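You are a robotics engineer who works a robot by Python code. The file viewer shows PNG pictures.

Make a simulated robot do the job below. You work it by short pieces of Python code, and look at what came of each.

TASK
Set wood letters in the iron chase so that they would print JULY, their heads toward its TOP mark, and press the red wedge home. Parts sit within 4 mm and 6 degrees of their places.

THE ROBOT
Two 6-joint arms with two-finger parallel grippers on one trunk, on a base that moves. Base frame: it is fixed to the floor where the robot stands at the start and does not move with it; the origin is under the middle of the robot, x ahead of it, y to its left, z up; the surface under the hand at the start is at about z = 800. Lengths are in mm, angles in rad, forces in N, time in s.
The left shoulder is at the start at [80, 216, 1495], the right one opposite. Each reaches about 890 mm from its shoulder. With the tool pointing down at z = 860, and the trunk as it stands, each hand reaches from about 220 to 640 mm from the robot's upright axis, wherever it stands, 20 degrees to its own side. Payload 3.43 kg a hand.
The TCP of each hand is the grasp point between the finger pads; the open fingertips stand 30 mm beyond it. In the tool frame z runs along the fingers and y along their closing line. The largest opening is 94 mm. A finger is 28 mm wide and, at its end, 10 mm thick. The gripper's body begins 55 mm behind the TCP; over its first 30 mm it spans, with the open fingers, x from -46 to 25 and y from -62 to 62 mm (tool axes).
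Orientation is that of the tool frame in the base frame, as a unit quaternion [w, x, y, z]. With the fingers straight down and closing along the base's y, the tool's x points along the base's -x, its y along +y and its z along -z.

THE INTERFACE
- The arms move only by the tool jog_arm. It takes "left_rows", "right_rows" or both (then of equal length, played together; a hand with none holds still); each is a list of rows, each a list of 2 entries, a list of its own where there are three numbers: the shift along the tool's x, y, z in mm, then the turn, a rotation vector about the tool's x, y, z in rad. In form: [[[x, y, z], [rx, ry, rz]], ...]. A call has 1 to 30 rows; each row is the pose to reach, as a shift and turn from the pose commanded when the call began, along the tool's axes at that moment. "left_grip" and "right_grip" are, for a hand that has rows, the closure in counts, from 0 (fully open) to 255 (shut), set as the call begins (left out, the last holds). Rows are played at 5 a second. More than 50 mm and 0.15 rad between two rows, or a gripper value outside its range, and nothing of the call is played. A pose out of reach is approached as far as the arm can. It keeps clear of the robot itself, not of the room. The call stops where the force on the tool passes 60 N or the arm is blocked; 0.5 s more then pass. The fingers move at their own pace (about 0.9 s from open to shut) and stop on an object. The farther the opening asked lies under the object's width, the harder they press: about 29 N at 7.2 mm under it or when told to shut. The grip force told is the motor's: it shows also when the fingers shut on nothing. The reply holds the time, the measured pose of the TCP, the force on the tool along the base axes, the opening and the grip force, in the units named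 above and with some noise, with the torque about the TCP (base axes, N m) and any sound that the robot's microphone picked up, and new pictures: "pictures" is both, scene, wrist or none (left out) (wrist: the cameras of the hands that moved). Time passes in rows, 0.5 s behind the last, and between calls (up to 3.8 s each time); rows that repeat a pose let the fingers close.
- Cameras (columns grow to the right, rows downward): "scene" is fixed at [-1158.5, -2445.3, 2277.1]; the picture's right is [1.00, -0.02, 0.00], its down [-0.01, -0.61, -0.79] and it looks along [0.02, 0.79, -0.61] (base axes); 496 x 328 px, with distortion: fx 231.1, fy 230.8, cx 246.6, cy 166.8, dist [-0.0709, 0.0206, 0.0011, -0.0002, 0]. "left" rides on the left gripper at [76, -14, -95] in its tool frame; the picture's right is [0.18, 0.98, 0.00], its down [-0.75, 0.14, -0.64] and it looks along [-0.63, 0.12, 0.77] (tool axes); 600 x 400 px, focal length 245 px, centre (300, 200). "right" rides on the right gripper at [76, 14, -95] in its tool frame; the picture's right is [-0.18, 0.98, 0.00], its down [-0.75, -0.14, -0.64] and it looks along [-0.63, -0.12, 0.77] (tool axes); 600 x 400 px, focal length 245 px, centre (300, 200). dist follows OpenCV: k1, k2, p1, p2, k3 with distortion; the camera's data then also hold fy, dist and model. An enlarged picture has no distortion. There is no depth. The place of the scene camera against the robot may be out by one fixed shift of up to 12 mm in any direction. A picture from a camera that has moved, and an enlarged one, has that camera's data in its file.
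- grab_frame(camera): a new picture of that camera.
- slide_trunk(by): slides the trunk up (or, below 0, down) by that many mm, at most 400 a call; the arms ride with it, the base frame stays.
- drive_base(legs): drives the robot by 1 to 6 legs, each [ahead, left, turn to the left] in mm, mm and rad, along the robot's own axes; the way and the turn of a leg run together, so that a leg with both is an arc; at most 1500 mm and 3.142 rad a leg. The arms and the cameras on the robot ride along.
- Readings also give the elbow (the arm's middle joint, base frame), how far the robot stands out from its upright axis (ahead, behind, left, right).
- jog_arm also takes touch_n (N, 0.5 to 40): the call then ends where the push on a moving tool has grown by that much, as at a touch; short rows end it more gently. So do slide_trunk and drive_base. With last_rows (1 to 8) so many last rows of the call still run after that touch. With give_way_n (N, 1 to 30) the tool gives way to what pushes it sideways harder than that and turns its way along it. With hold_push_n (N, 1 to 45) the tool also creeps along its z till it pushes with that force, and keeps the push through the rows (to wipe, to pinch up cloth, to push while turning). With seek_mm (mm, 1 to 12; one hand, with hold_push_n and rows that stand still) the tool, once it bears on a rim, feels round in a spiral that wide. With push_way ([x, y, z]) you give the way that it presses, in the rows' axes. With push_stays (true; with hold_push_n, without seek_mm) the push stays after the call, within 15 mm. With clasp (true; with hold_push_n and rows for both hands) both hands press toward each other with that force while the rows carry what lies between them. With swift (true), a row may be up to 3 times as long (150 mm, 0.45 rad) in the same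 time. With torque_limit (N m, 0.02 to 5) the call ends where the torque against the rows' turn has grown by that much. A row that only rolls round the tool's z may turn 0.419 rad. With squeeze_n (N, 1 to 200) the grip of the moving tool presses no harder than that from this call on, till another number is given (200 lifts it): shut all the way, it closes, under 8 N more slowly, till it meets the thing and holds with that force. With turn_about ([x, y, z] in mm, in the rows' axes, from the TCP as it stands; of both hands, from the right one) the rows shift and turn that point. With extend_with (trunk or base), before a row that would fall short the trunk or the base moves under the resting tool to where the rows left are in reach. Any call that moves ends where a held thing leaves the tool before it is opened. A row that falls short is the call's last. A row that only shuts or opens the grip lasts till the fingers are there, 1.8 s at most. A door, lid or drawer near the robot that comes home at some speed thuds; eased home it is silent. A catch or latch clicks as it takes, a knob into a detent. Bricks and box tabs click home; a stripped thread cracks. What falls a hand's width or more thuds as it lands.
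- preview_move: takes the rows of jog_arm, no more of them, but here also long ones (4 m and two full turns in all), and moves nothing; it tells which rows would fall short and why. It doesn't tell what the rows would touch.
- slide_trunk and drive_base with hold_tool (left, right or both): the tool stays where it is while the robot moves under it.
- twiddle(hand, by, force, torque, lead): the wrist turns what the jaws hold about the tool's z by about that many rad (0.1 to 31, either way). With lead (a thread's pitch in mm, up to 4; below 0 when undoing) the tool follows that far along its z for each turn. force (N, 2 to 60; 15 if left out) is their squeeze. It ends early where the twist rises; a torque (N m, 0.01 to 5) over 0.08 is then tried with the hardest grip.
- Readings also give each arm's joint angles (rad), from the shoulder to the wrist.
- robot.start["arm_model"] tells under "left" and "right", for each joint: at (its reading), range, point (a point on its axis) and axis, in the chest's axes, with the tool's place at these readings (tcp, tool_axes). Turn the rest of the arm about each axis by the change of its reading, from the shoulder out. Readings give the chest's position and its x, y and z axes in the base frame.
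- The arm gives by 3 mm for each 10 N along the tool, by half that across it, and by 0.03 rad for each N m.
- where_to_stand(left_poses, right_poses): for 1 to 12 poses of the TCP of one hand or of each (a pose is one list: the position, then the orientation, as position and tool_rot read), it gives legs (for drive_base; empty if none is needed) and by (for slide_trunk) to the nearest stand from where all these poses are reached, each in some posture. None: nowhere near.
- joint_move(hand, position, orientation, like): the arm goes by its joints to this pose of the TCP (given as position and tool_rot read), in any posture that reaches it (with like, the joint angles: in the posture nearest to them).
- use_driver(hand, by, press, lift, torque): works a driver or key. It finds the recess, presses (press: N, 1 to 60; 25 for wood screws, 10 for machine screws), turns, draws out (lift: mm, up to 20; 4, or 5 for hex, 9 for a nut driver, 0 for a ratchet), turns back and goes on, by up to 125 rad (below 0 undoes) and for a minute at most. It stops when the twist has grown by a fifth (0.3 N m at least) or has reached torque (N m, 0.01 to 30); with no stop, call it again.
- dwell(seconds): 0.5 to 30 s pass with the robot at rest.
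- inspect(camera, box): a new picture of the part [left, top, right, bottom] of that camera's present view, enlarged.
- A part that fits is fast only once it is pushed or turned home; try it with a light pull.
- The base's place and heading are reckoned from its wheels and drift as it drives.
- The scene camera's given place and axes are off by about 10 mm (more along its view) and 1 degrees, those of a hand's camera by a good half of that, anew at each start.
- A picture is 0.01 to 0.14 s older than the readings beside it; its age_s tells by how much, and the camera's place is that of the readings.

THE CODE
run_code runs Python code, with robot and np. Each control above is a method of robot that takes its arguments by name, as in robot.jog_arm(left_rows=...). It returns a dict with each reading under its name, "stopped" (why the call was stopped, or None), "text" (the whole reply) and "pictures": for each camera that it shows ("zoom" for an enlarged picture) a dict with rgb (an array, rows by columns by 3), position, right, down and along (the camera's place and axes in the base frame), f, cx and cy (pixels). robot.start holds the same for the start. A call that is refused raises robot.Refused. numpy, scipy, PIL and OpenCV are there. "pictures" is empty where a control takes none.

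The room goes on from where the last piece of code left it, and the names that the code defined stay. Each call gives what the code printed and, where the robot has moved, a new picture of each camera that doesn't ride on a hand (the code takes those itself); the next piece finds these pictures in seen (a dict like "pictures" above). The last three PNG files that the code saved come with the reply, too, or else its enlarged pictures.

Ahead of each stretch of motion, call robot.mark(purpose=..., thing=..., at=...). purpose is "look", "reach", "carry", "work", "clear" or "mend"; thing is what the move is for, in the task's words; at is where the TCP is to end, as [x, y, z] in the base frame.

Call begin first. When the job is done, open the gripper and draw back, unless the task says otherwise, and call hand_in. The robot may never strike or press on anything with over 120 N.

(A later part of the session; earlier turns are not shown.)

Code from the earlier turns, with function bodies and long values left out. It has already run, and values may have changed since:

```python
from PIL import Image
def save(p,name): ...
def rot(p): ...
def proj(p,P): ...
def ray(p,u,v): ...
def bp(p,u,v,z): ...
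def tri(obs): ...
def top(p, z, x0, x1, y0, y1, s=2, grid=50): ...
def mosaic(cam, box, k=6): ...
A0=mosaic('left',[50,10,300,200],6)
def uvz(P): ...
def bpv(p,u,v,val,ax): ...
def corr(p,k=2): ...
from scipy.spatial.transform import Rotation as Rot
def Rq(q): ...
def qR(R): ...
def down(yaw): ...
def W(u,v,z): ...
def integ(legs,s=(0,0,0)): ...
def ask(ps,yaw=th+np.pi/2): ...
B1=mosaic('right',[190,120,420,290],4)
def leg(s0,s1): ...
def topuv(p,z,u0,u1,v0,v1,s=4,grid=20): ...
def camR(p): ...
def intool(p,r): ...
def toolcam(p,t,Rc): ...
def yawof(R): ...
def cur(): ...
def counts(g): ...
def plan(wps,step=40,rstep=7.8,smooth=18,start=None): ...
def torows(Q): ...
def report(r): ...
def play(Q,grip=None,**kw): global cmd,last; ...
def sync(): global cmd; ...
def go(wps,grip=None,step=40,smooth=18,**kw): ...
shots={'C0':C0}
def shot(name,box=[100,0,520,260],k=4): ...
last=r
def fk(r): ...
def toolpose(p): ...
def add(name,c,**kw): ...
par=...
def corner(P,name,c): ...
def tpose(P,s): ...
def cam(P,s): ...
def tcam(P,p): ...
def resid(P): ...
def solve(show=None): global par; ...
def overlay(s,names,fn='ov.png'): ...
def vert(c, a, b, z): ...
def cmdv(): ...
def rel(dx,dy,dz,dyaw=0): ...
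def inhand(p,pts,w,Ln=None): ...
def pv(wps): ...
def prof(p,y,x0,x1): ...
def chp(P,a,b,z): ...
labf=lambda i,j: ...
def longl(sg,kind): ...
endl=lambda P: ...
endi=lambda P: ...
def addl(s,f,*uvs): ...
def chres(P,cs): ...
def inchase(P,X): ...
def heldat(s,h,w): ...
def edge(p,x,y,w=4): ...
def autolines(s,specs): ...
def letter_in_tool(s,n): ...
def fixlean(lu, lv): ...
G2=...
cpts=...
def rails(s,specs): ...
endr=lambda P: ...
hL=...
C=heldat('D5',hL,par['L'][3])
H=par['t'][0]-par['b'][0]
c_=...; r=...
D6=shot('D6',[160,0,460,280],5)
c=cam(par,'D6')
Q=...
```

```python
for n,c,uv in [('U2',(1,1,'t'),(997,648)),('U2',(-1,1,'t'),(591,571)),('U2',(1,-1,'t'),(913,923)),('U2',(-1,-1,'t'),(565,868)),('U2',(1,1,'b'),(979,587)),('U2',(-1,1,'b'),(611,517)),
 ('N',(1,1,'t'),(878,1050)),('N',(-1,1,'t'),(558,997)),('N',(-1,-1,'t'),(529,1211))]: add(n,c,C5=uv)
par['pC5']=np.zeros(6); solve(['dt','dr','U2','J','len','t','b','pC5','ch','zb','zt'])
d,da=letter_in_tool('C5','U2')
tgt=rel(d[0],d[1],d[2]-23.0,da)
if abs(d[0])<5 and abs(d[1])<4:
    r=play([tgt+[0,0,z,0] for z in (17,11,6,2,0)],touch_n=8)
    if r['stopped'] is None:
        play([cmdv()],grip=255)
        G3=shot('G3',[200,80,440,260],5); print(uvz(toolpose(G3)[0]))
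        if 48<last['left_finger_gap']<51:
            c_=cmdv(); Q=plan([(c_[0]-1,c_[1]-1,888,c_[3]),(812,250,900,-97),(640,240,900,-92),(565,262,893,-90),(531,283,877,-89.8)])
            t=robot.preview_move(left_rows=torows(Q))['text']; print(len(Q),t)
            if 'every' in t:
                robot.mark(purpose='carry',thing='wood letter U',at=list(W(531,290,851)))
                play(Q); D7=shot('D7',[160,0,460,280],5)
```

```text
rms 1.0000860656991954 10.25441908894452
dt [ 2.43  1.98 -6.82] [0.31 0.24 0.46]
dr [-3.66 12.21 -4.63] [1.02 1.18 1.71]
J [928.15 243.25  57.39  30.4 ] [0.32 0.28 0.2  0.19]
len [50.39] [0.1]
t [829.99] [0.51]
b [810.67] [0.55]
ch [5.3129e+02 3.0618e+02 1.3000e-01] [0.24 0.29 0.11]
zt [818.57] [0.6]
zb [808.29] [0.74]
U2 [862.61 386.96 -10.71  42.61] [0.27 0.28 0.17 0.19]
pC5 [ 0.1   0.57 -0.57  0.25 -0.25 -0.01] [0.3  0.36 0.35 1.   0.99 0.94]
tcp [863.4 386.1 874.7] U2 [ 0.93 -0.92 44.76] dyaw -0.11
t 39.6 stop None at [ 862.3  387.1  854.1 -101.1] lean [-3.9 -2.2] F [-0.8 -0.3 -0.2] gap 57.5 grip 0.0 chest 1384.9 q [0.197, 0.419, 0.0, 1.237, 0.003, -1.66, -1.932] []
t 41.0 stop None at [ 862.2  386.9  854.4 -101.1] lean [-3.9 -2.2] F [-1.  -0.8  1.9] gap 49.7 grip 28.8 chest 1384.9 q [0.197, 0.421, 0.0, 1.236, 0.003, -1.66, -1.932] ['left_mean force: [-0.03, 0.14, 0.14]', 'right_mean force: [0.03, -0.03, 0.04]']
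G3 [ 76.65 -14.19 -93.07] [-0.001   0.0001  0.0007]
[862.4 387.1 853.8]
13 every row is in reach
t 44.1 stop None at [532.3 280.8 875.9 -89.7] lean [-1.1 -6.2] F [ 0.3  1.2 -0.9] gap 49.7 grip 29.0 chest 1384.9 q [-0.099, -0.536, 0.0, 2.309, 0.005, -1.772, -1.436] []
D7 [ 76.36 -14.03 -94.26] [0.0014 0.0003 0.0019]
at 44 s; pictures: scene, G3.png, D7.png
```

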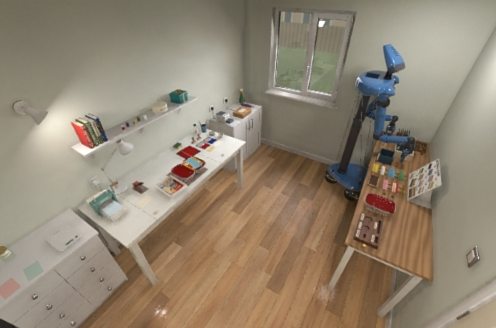

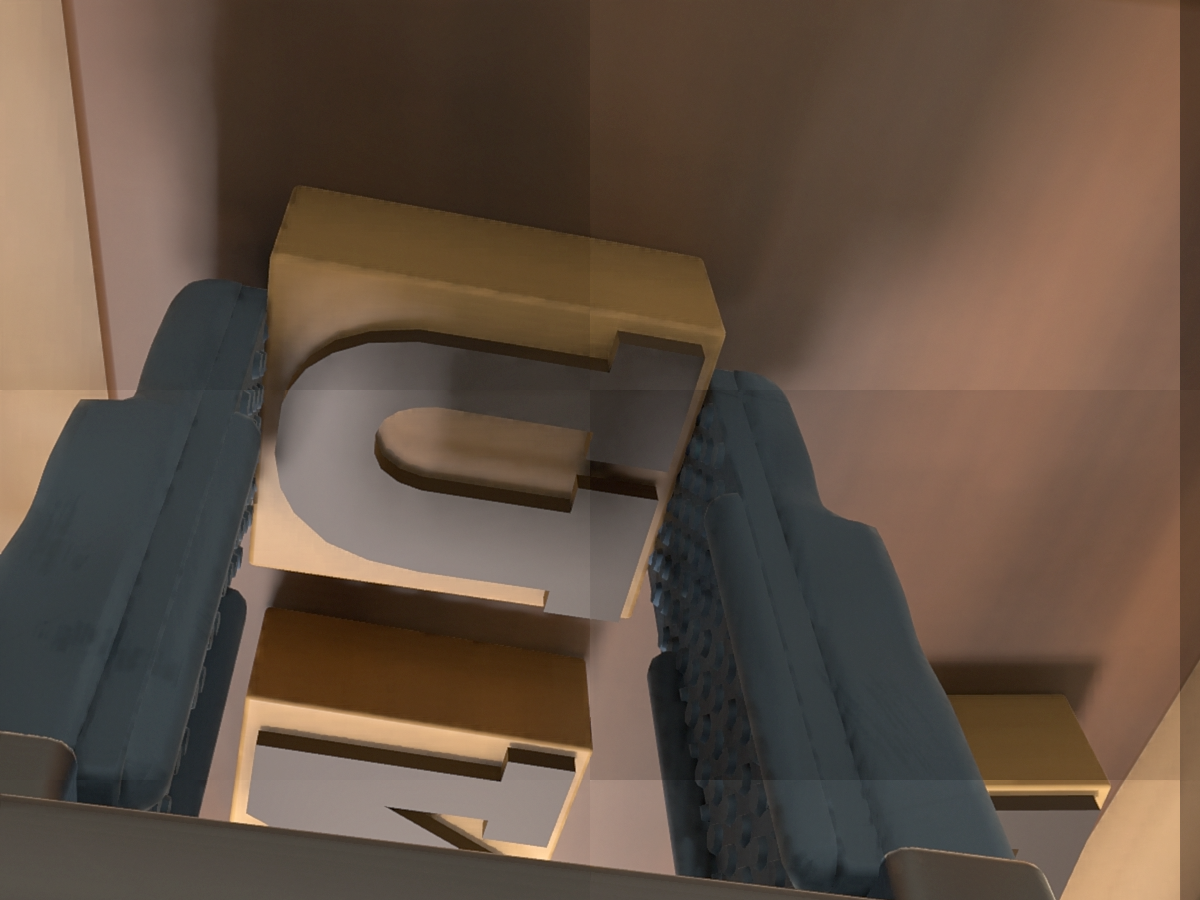

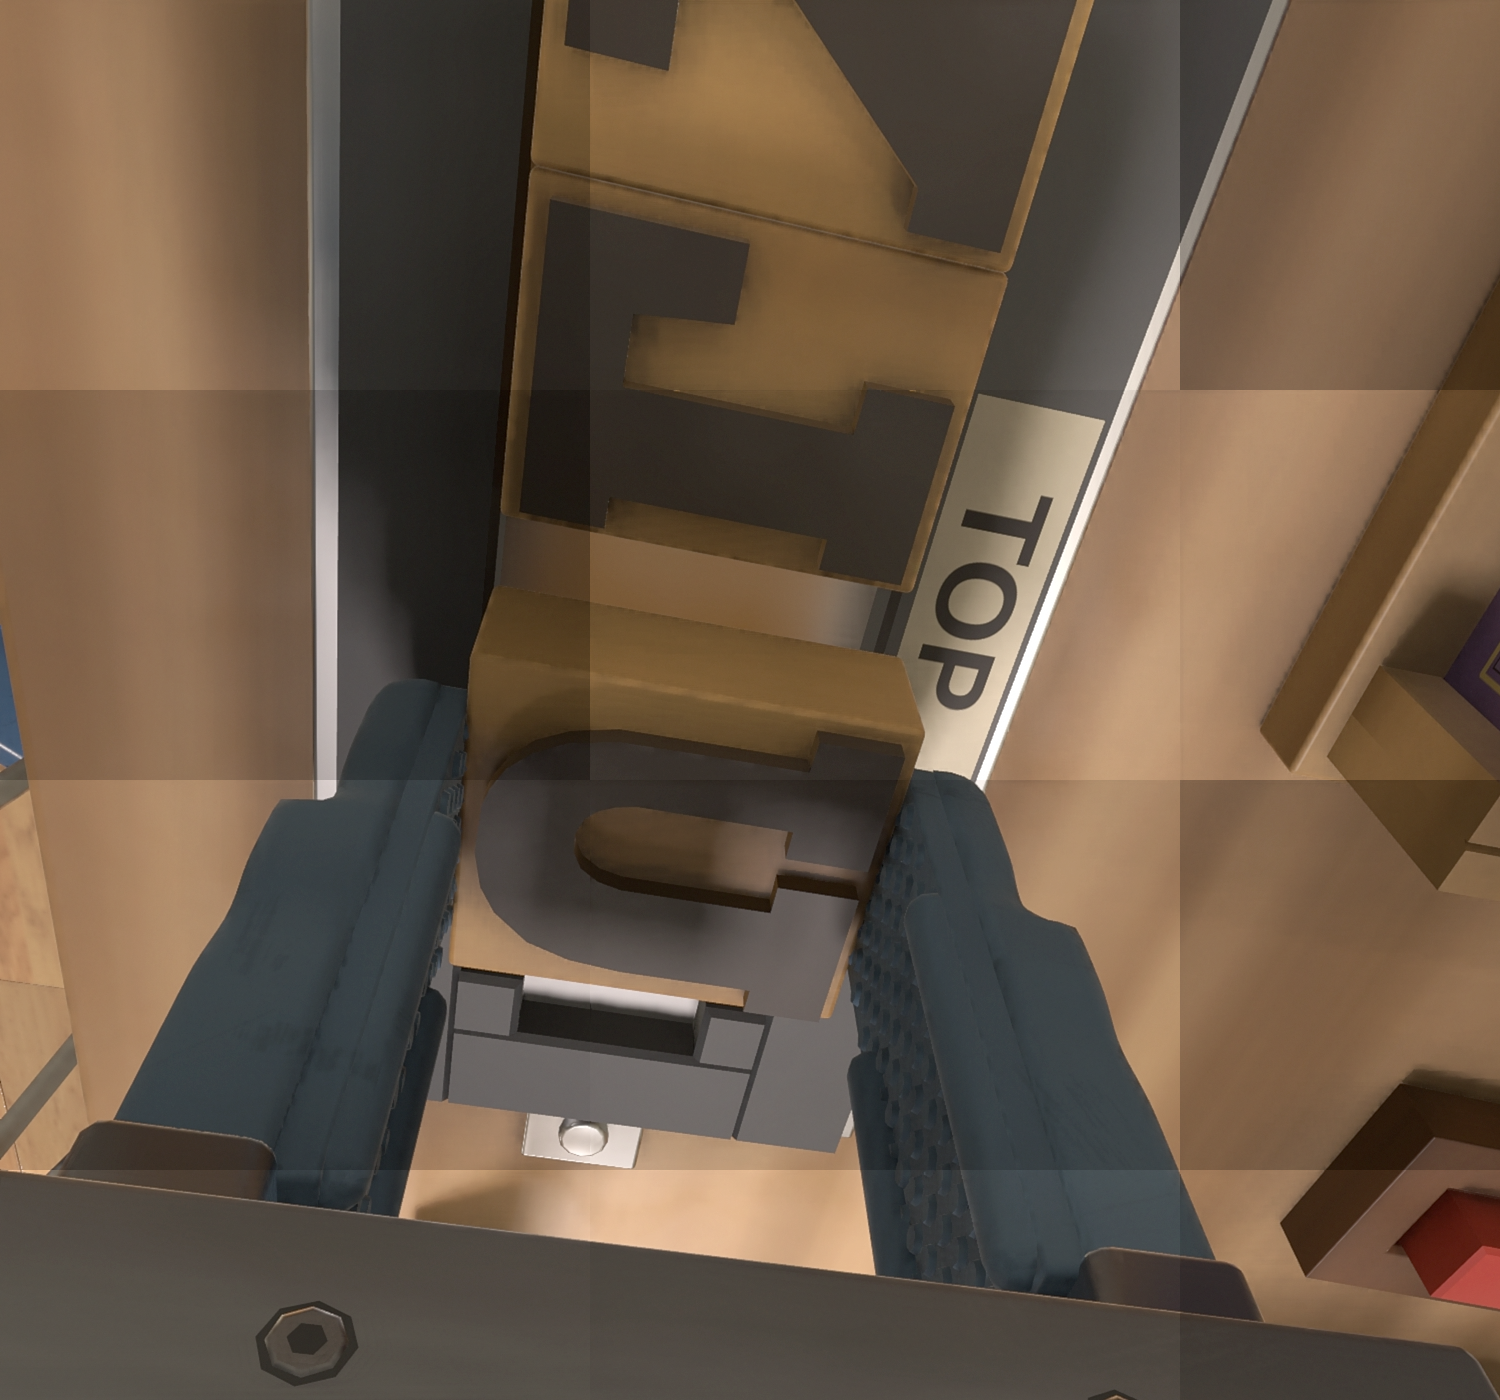

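```python
par['pD7']=np.zeros(6)
cpts+=[('D7',labf(0,3),(977,394)),('D7',labf(1,3),(1105,420)),('D7',lambda P:(P['wo'][0]/2,-P['lo'][0]/2,P['zt'][0]),(836,1153))]
rails('D7',[(longl(1,'top'),[(895,620),(765,1040)]),(longl(-1,'top'),[(532,10),(448,1010)]),(longl(1,'bed'),[(868,620)]),(longl(1,'out'),[(1269,10),(993,730)]),(longl(-1,'out'),[(340,10),(337,700)])])
addl('D7',endr,(445,1101),(735,1139))
solve(['ch','wi','li','lo','zt','zb','pD7','t','b'])
hU=inhand(G3,{(1,-1,'t'):(271,252),(1,1,'t'):(726,333),(-1,1,'t'):(629,619),(-1,-1,'t'):(250,564),(1,-1,'b'):(296,185),(1,1,'b'):(702,258)},par['U2'][3])
C=heldat('D7',hU,par['U2'][3]); m=C.mean(0); c=cam(par,'D7'); H=par['t'][0]-par['b'][0]
print('L',[inchase(par,bp(c,*q,par['zb'][0]+H)).round(1) for q in [(531,165),(1008,273),(912,594),(500,515)]], cmdv())
```

```text
[[894.1, 620.5], [766.7, 1040.5]] [[531.2, 10.5], [446.7, 1010.5]] [[868.1, 620.5]] [[1268.8, 10.5], [995.2, 730.5]] [[340.4, 10.5], [337.2, 700.5]] 
rms 0.9896256412221943 10.20605141909614
t [830.2] [0.51]
b [810.86] [0.54]
ch [5.3133e+02 3.0596e+02 1.1000e-01] [0.21 0.25 0.11]
wi [52.01] [0.23]
li [172.89] [0.78]
lo [209.49] [0.67]
zt [818.77] [0.56]
zb [808.5] [0.7]
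pD7 [ 0.22  0.71  0.4   0.21 -0.05 -0.17] [0.25 0.32 0.24 0.95 0.96 0.8 ]
in hand [ 1.000e-02 -1.500e-01  2.402e+01] [-0.27  0.18 -0.25] 1.3
tcp [532.4 281.7 876.6] lean [ 0.5 -4.3]
[[ 26.09  -2.88  24.9 ]
 [-24.33  -3.17  24.64]
 [ 26.34 -45.53  24.95]
 [-24.08 -45.82  24.69]] [  1.01 -24.35  24.79]
L [array([-24.9,  38.5,  19.3]), array([25.8, 38.6, 19.3]), array([26.1,  3.3, 19.3]), array([-24.9,   3.3,  19.3])] [531.  283.  877.  -89.8]
at 44 s; pictures: none, as the robot has not moved
```

```python
c_=cmdv(); Q=[c_+[-0.7,2,-d,-0.3] for d in (5,10,13.5,16.5,19.5,22,23.8)]
r=play(Q,touch_n=12)
if r['stopped'] is None and abs(r['left_wrist_force'][2])<6:
    c_=cmdv(); Q=[c_+[0,d,0,0] for d in (2,4,5.5,6.7)]
    r=play(Q,touch_n=5)
D8=shot('D8',[160,0,460,280],5); print(uvz(toolpose(D8)[0]),r['left_wrist_torque'])
```

```text
t 45.9 stop None at [530.8 284.5 853.1 -90.2] lean [ 1.6 -5.4] F [ 3.1 -0.3 -0.4] gap 49.7 grip 28.9 chest 1384.9 q [-0.087, -0.548, 0.0, 2.243, 0.005, -1.691, -1.456] []
t 47.0 stop None at [531.1 289.7 852.8 -90. ] lean [ 3.3 -6.4] F [ 3.8 -3.6  0.7] gap 49.7 grip 28.7 chest 1384.8 q [-0.049, -0.552, 0.0, 2.244, 0.007, -1.688, -1.494] []
D8 [ 76.73 -14.27 -94.84] [-0.0015 -0.0002  0.0005]
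[531.2 290.  854. ] [-0.15, -0.06, 0.04]
at 47 s; pictures: scene, D8.png
```

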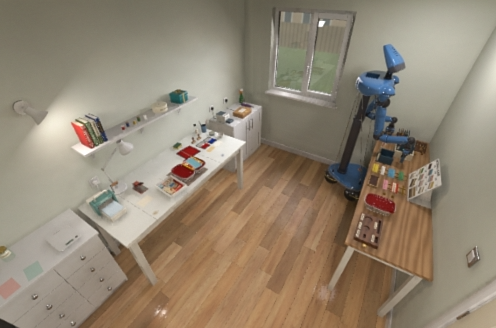

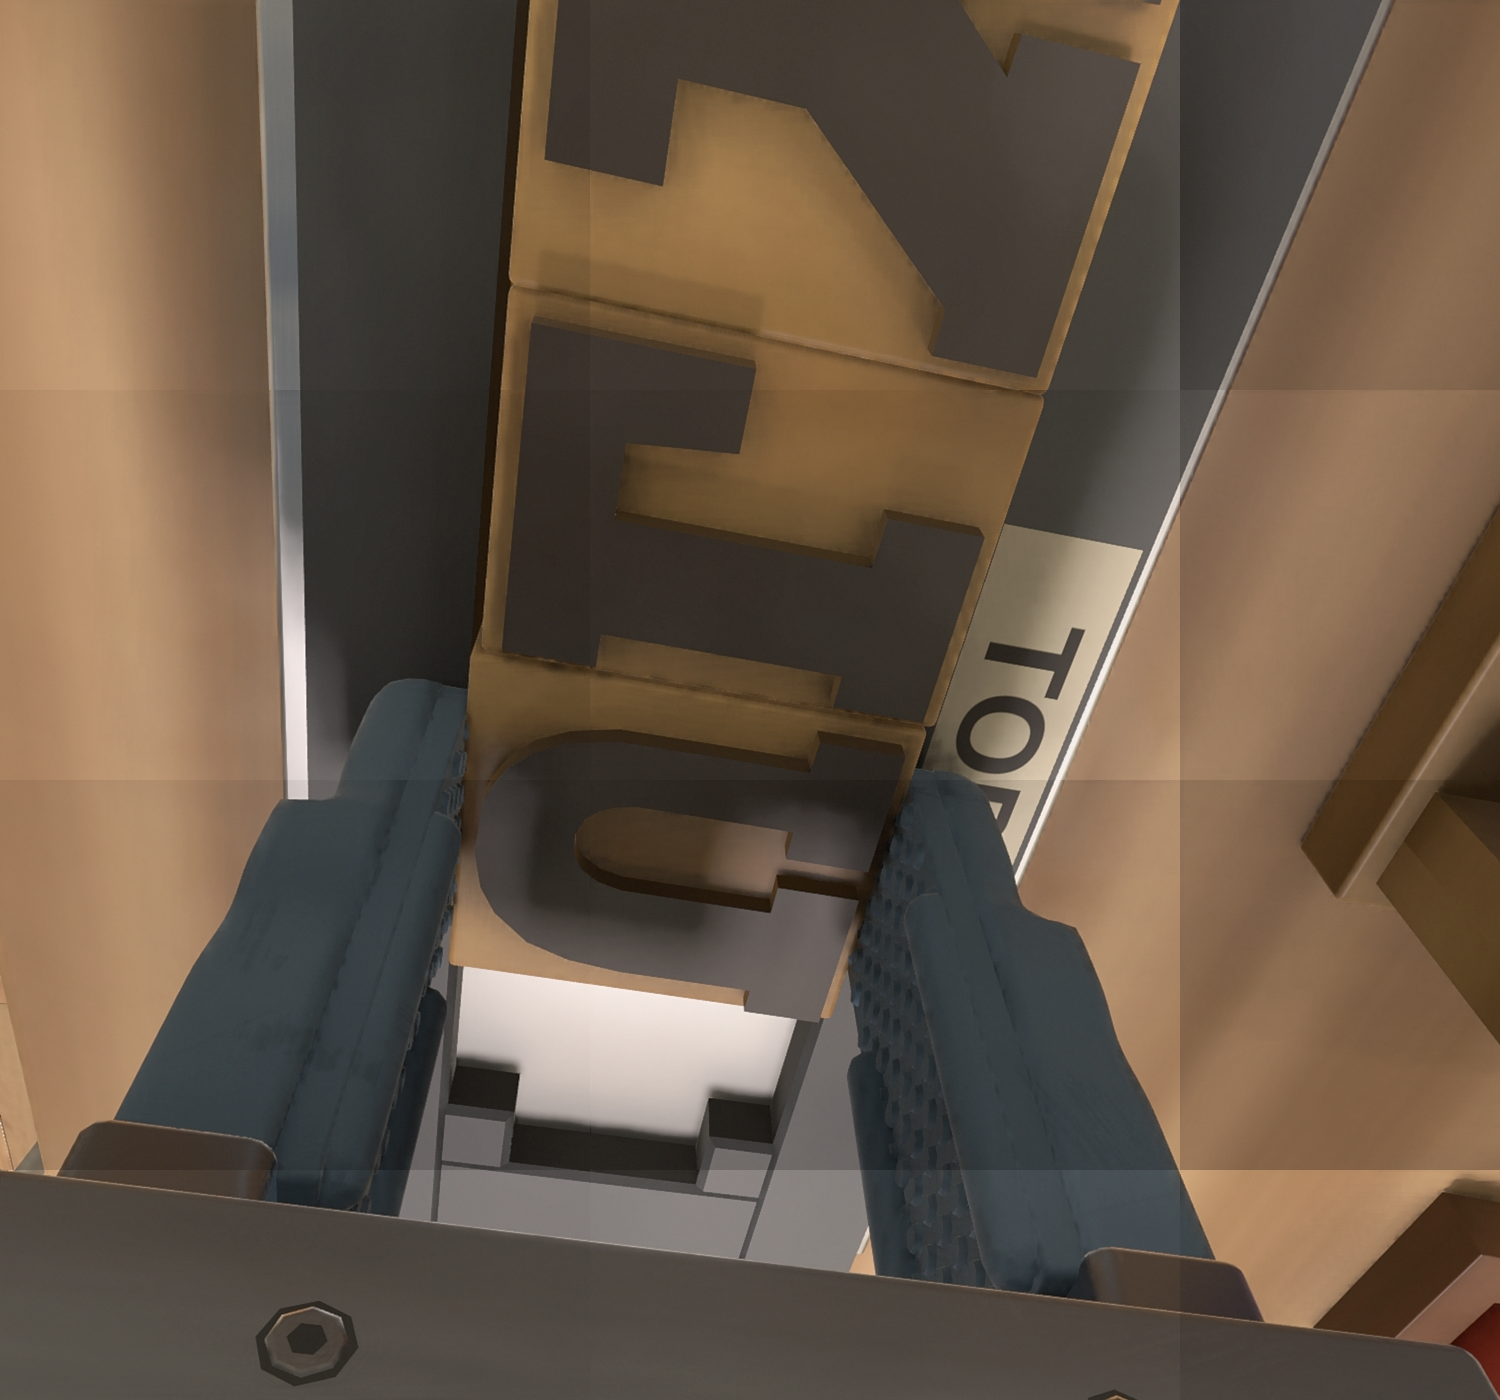

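```python
c1=cam(par,'C1'); print('E',[uvz(bp(c1,*q,par['t'][0])) for q in [(657,616),(646,776)]])
robot.mark(purpose='clear',thing='wood letter U',at=list(W(531,290,885)))
play([cmdv()+[0.6,-0.5,-1,0]],grip=counts(56))
if last['left_finger_gap']>54:
    c_=cmdv(); Q=plan([(c_[0],c_[1],884,-90),(575,255,893,-85),(640,238,897,-75),(800,238,897,-50),(900,242,888,-35),(927.5,242.8,876,-32.6)])
    t=robot.preview_move(left_rows=torows(Q))['text']; print(len(Q),t)
    if 'every' in t:
        robot.mark(purpose='reach',thing='wood letter J',at=list(W(928,243,853)))
        play(Q); C6=shot('C6',[140,0,460,260],5)
```

```text
E [array([909.6, 287.8, 830.2]), array([957.8, 289.4, 830.2])]
t 47.7 stop None at [529.2 291.2 851.8 -90.2] lean [0. 0.] F [-1.5 -0.5  0.3] gap 55.7 grip 0.0 chest 1384.3 q [-0.056, -0.55, 0.0, 2.239, -0.002, -1.689, -1.487] []
13 every row is in reach
t 51.1 stop None at [925.8 240.1 875.5 -32.7] lean [-2. -2.] F [-0.6 -0.3 -0.1] gap 55.7 grip 0.1 chest 1384.3 q [-0.082, 0.63, 0.0, 0.951, 0.002, -1.583, -0.459] []
C6 [ 76.66 -12.52 -93.32] [-0.0009  0.0016 -0.0008]
at 51 s; pictures: scene, C6.png
```

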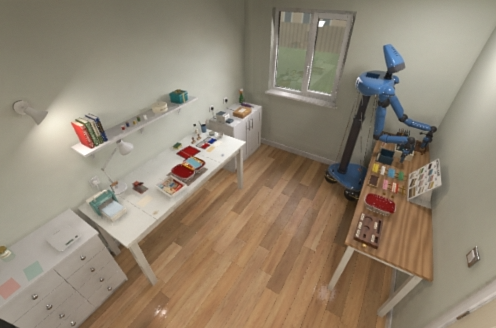

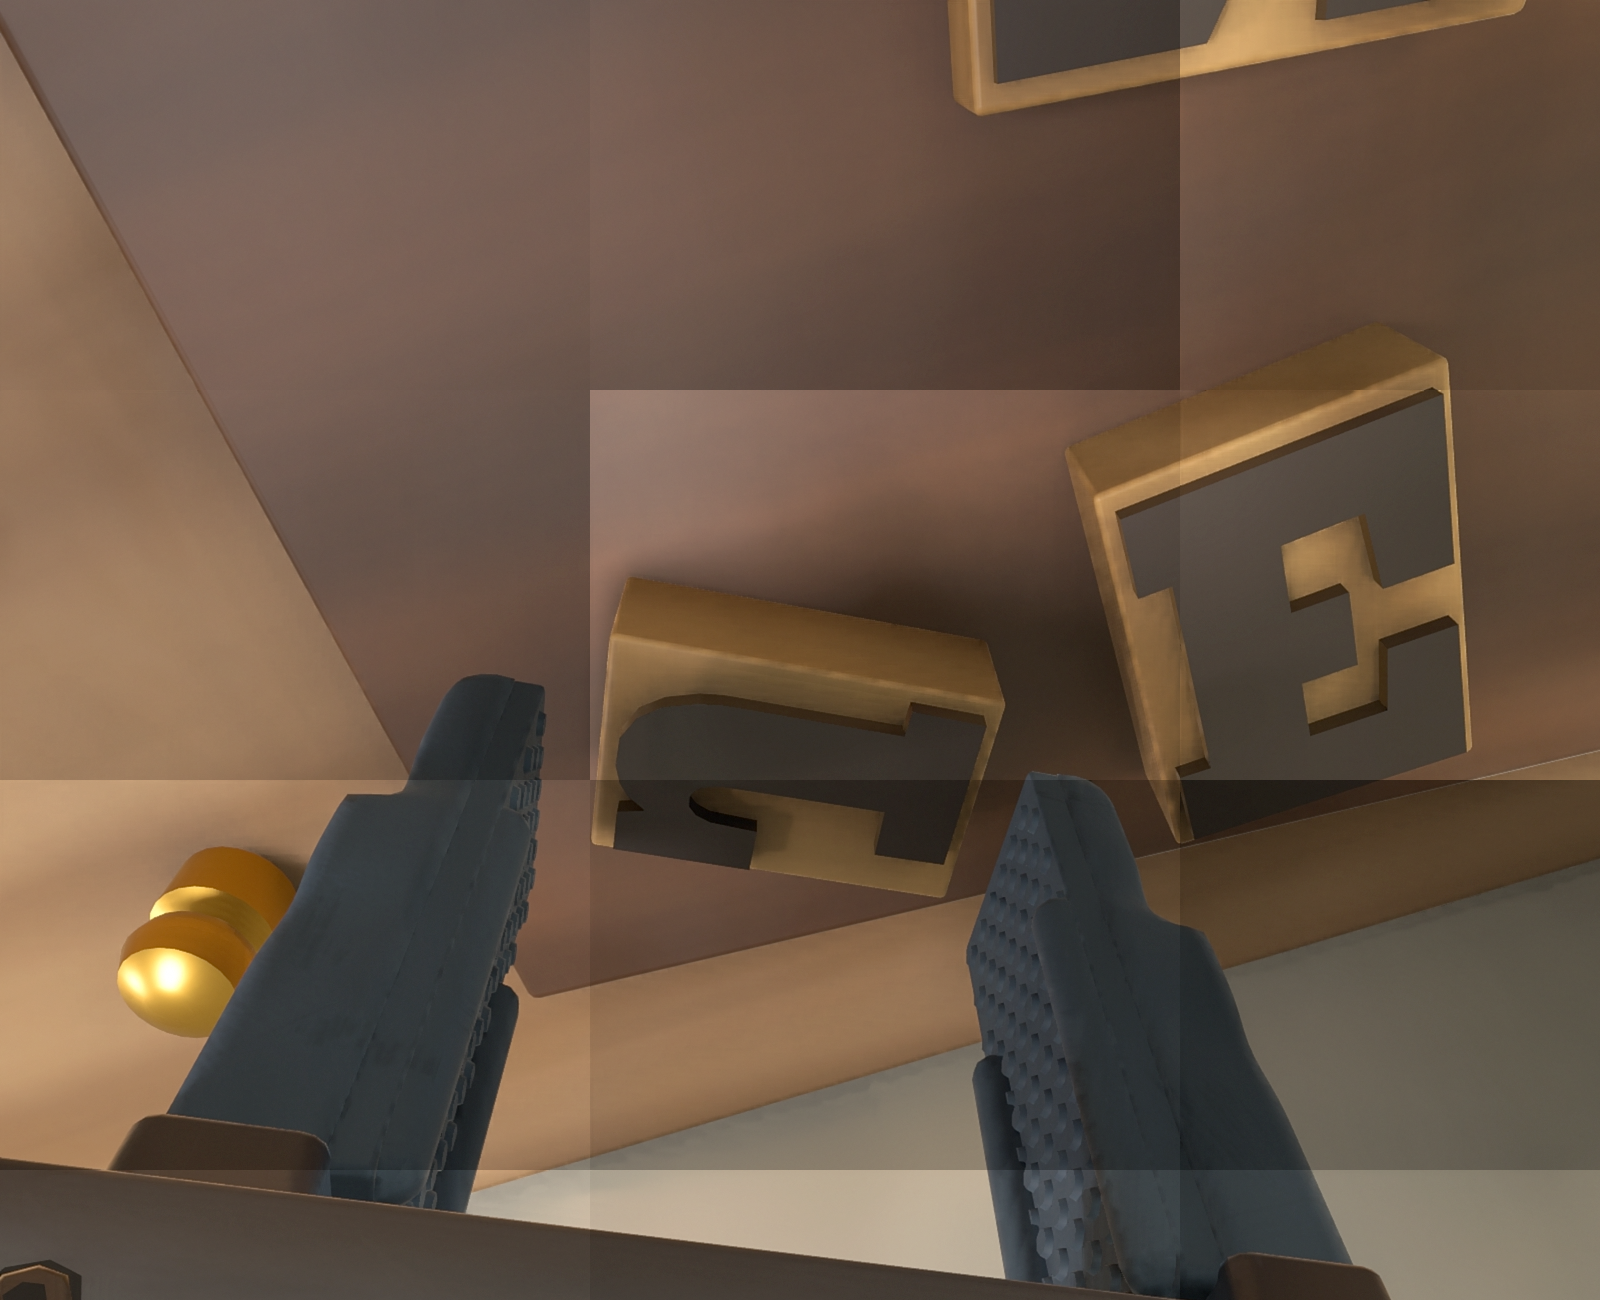

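```python
for n,c,uv in [('J',(1,1,'t'),(1006,704)),('J',(-1,1,'t'),(611,632)),('J',(1,-1,'t'),(943,898)),('J',(-1,-1,'t'),(590,843)),('J',(1,1,'b'),(986,642)),('J',(-1,1,'b'),(629,577)),('N',(1,-1,'t'),(978,117))]: add(n,c,C6=uv)
par['pC6']=np.zeros(6); solve(['dt','dr','J','len','t','b','pC6','ch','zb','zt'])
d,da=letter_in_tool('C6','J')
tgt=rel(d[0]-0.8,d[1]-0.6,d[2]-23.0,da)
if abs(d[0])<5 and abs(d[1])<4:
    r=play([tgt+[0,0,z,0] for z in (17,11,6,2,0)],touch_n=8)
    if r['stopped'] is None:
        play([cmdv()],grip=255)
        G4=shot('G4',[200,80,440,260],5); print(uvz(toolpose(G4)[0]))
        if 48<last['left_finger_gap']<51:
            c_=cmdv(); Q=plan([(c_[0]-1,c_[1],888,c_[3]),(812,240,897,-50),(640,240,897,-76),(560,245,890,-87),(531,250.5,876,-89.9)])
            t=robot.preview_move(left_rows=torows(Q))['text']; print(len(Q),t)
            if 'every' in t:
                robot.mark(purpose='carry',thing='wood letter J',at=list(W(531,253,852)))
                play(Q); D9=shot('D9',[160,0,460,280],5)
```

```text
rms 0.9787028938972369 10.208885362167605
dt [ 2.55  1.88 -7.09] [0.28 0.23 0.44]
dr [-4.   12.47 -4.83] [0.97 1.1  1.61]
J [928.04 243.33  57.41  30.56] [0.29 0.24 0.16 0.15]
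len [50.44] [0.1]
t [830.15] [0.49]
b [810.82] [0.52]
ch [5.3134e+02 3.0597e+02 1.5000e-01] [0.21 0.25 0.1 ]
zt [818.78] [0.55]
zb [808.52] [0.7]
pC6 [-0.27 -0.25  0.03 -0.08  0.07  0.46] [0.24 0.24 0.28 0.99 0.99 0.97]
tcp [926.5 241.6 875.1] J [-0.34  2.29 44.96] dyaw 0.1
t 52.6 stop None at [930.1 242.1 852.5 -32.7] lean [-2. -2.] F [-0.1 -0.4  0.6] gap 55.7 grip 0.1 chest 1384.3 q [-0.08, 0.654, 0.0, 0.838, 0.002, -1.492, -0.461] []
t 54.1 stop None at [930.3 241.8 852.9 -32.7] lean [-2. -2.] F [-0.1 -0.9  0.7] gap 50.0 grip 29.0 chest 1384.3 q [-0.082, 0.658, 0.0, 0.834, 0.0, -1.492, -0.461] ['left_mean force: [-0.28, 0.02, 0.42]', 'right_mean force: [-0.15, 0.13, 0.12]']
G4 [ 77.45 -15.46 -94.71] [-0.0006  0.002  -0.    ]
[928.9 241.7 853.9]
12 every row is in reach
t 57.0 stop None at [528.5 247.4 874.4 -89.9] lean [ 4.3 -4.6] F [ 0.8  0.5 -0.2] gap 50.0 grip 28.7 chest 1385.0 q [-0.304, -0.524, 0.0, 2.295, 0.002, -1.768, -1.234] []
D9 [ 76.67 -12.57 -94.71] [ 0.0008  0.0006 -0.0014]
at 57 s; pictures: scene, G4.png, D9.png
```

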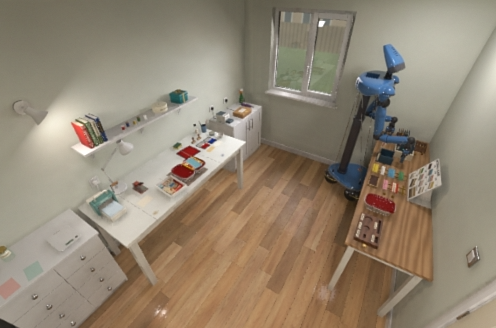

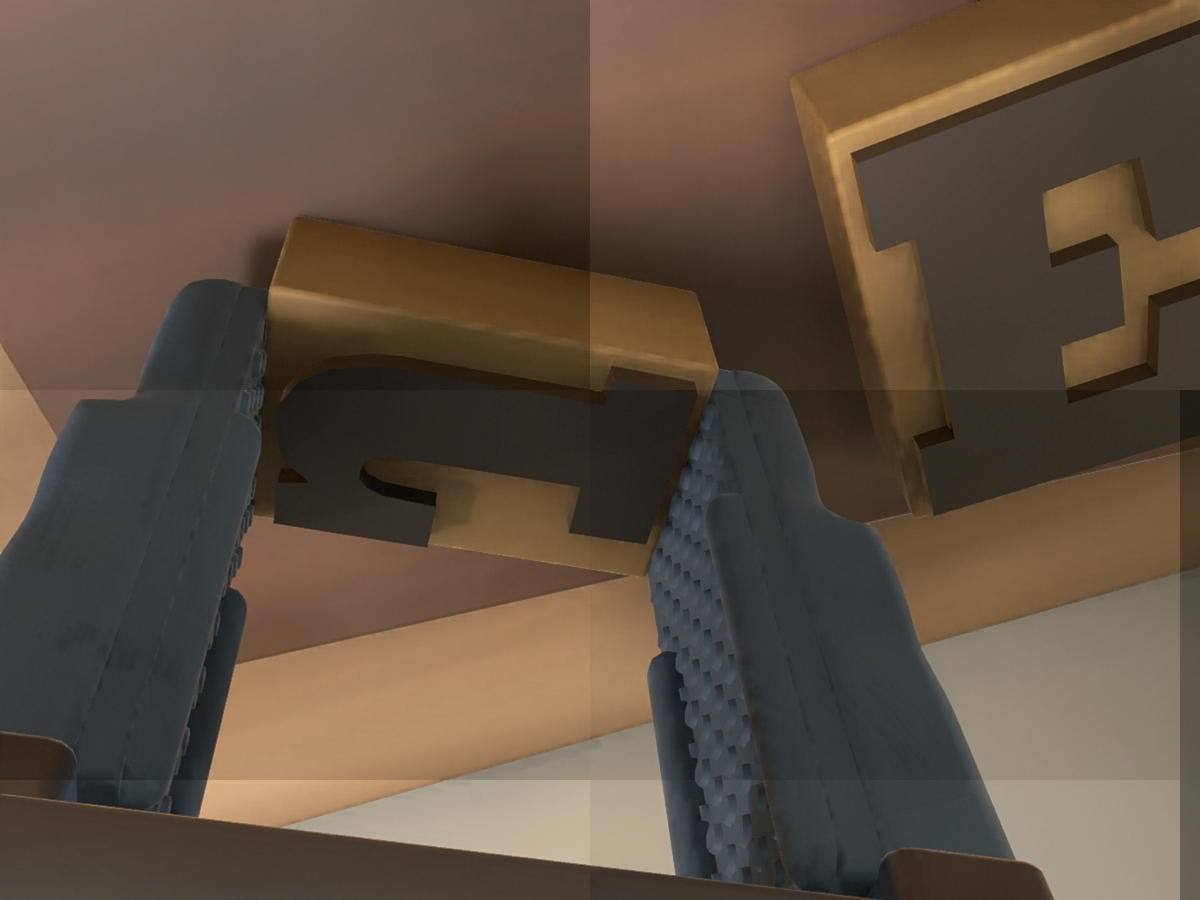

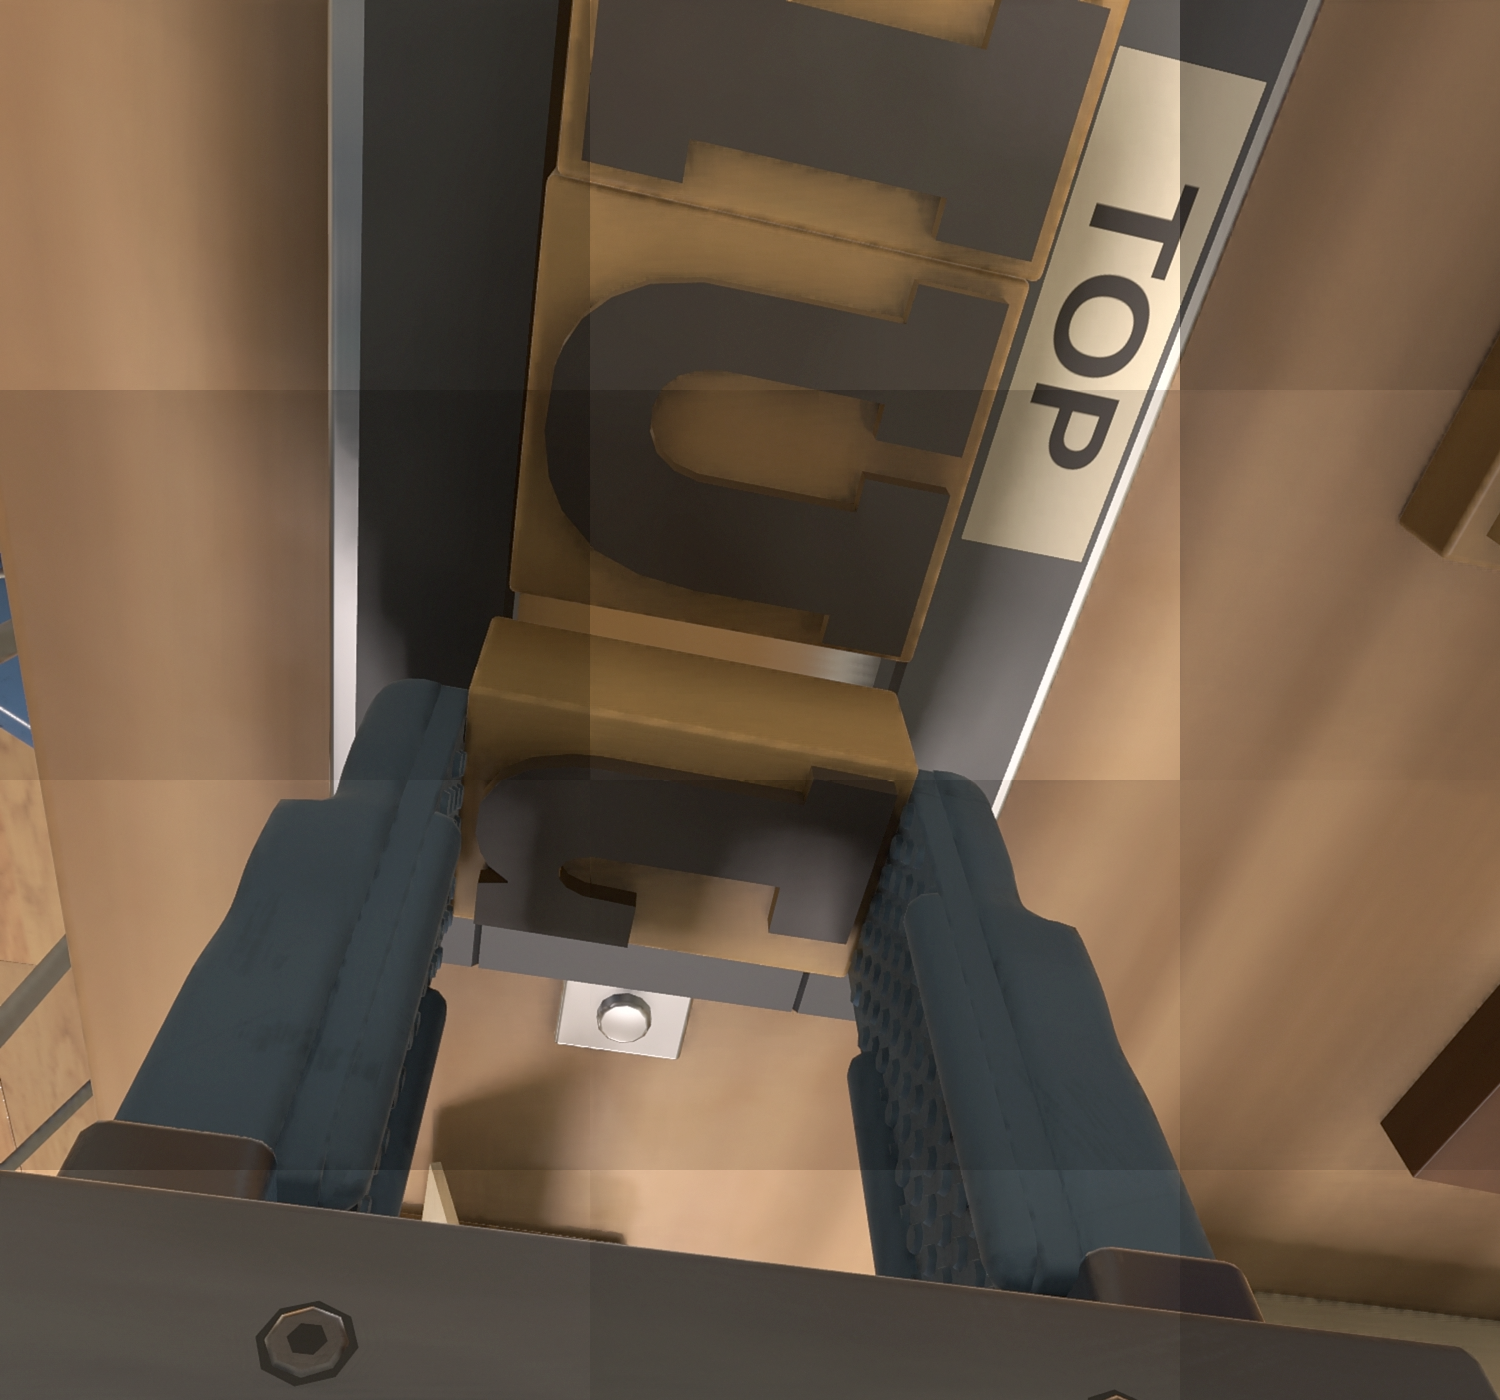

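```python
par['pD9']=np.zeros(6)
cpts+=[('D9',labf(0,3),(1120,45)),('D9',labf(1,3),(1267,82)),('D9',labf(0,2),(961,539)),('D9',labf(1,2),(1081,562))]
rails('D9',[(longl(1,'top'),[(902,675)]),(longl(-1,'top'),[(558,10)]),(longl(1,'bed'),[(876,670)]),(longl(1,'out'),[(1303,10),(1012,750)]),(longl(-1,'out'),[(364,10),(356,700)])])
addl('D9',endr,(475,967),(796,1012))
solve(['ch','wi','li','lo','zt','zb','pD9','t','b'])
hJ=inhand(G4,{(1,-1,'t'):(270,285),(1,1,'t'):(719,368),(-1,1,'t'):(646,577),(-1,-1,'t'):(253,515),(1,-1,'b'):(295,216),(1,1,'b'):(696,291)},par['J'][3])
C=heldat('D9',hJ,par['J'][3]); m=C.mean(0); c=cam(par,'D9'); H=par['t'][0]-par['b'][0]
print('U',[inchase(par,bp(c,*q,par['zb'][0]+H)).round(1) for q in [(548,174),(1029,282),(907,662),(510,589)]], cmdv())
print('card foot',uvz(bp(c,436,1163,806)))
```

```text
[[903.6, 675.5]] [[558.1, 10.5]] [[877.8, 670.5]] [[1304.0, 10.5], [1014.3, 750.5]] [[364.4, 10.5], [355.7, 700.5]] 
rms 0.9677991352839859 10.272605131119192
t [830.09] [0.49]
b [810.75] [0.52]
ch [5.3152e+02 3.0589e+02 2.2000e-01] [0.2  0.22 0.1 ]
wi [51.88] [0.23]
li [172.66] [0.78]
lo [209.13] [0.65]
zt [819.11] [0.54]
zb [808.88] [0.68]
pD9 [-0.57  0.4  -0.57  0.27  0.01 -0.48] [0.26 0.26 0.24 0.97 0.97 0.85]
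in hand [ 2.3  -0.07 23.17] [-0.38 -0.1   0.18] 1.5
tcp [529.6 247.9 874.7] lean [ 4.  -3.6]
[[ 23.4  -40.74  23.49]
 [-27.04 -40.45  22.95]
 [ 23.22 -71.3   23.65]
 [-27.22 -71.01  23.11]] [ -1.91 -55.88  23.3 ]
U [array([-25.8,   4.6,  19.3]), array([24.8,  4.6, 19.3]), array([ 24.5, -38.3,  19.3]), array([-25.7, -38.2,  19.3])] [531.  250.5 876.  -89.9]
card foot [500.9 139.1 806. ]
at 57 s; pictures: none, as the robot has not moved
```

```python
c_=cmdv(); Q=[c_+[1.6,-0.6,-d,0.2] for d in (2,7,11.5,14.5,17.5,20.5,22.6)]
r=play(Q,touch_n=12)
if r['stopped'] is None and abs(r['left_wrist_force'][2])<6:
    c_=cmdv(); Q=[c_+[0,d,0,0] for d in (1.5,2.8,3.8)]
    r=play(Q,touch_n=5)
D10=shot('D10',[160,0,460,280],5); print(uvz(toolpose(D10)[0]),r['left_wrist_torque'])
```

```text
t 58.9 stop None at [532.3 248.9 853.  -89.9] lean [ 0.8 -2.7] F [-0.2  0.9  0.2] gap 50.0 grip 29.1 chest 1384.9 q [-0.295, -0.524, 0.0, 2.227, 0.002, -1.702, -1.243] []
t 60.0 stop stopped in row 3 (left hand): the force on the tool changed by as much as was asked; the commanded pose now lies on the row's line, as far along as the tool got at [531.9 251.6 852.9 -89.7] lean [-1.1 -6.2] F [ 0.2 -0.6 -0.4] gap 50.0 grip 28.4 chest 1384.9 q [-0.281, -0.522, 0.0, 2.227, 0.007, -1.702, -1.255] []
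D10 [ 74.87 -15.09 -92.95] [-0.0015 -0.0001  0.0001]
[531.2 250.1 852.2] [-0.03, -0.02, 0.03]
at 60 s; pictures: scene, D10.png
```

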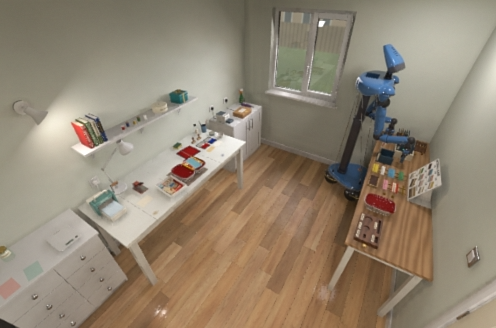

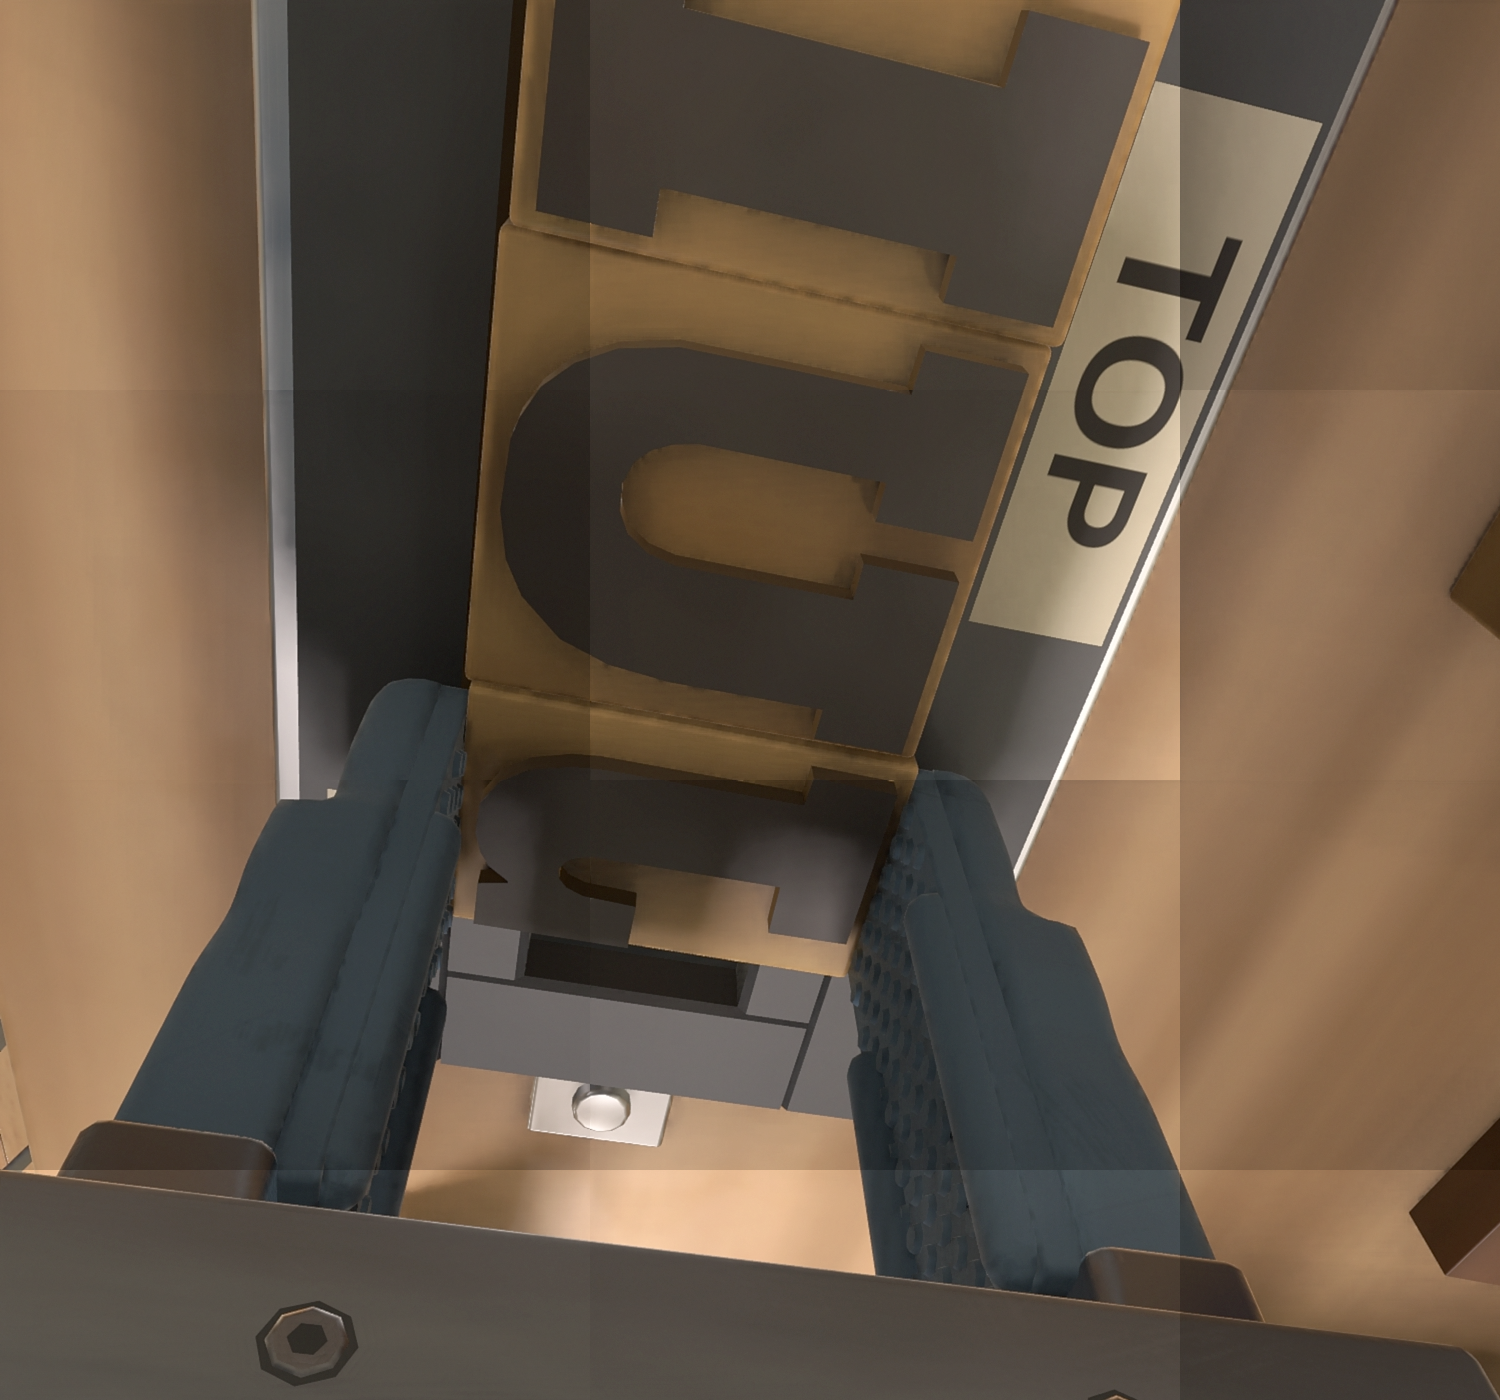

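```python
W1=shot('W1',[430,200,570,300],6); cw=cam(par,'W1')
cA=dict(cam(par,'A0')); Rz=Rot.from_euler('z',par['drift'][2]/1000)
for k in ('right','down','along'): cA[k]=Rz.apply(cA[k])
cA['position']=cA['position']+[par['drift'][0],par['drift'][1],0]; c0=cam(par,'C0')
X,rr=tri([(c0,385,38),(cA,200,973)]); print('wedge top',uvz(X),rr)
X2,rr=tri([(c0,419,144),(cA,266,1008)]); print('holder top',uvz(X2),rr)
print([uvz(bp(cA,*q,X[2])) for q in [(176,866),(239,907),(200,973),(132,936)]])
print([uvz(bp(cA,*q,X2[2])) for q in [(165,773),(345,885),(266,1008),(90,910)]])
Image.fromarray((255*(A0['rgb'][720:1040,60:420]/255.)**0.6).astype(np.uint8)).resize((1080,960),Image.LANCZOS).save('z1.png')
Image.fromarray((255*(B1['rgb'][380:560,720:920]/255.)**0.7).astype(np.uint8)).resize((800,720),Image.LANCZOS).save('z2.png')
```

```text
W1 [ 74.87 -15.09 -92.95] [-0.0015 -0.0001  0.0001]
wedge top [731.8 207.6 828.3] [array([-2.9, -2.3]), array([2. , 1.9])]
holder top [746.2 220.4 816.2] [array([-1.7, -1.3]), array([1.1, 1.2])]
[array([700.1, 193.7, 828.3]), array([702.3, 208.7, 828.3]), array([731.4, 207.1, 828.3]), array([730.9, 190.9, 828.3])]
[array([685.9, 180.2, 816.2]), array([689. , 223.4, 816.2]), array([746. , 220.1, 816.2]), array([743.6, 176.3, 816.2])]
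at 60 s; pictures: W1.png, z1.png, z2.png
```

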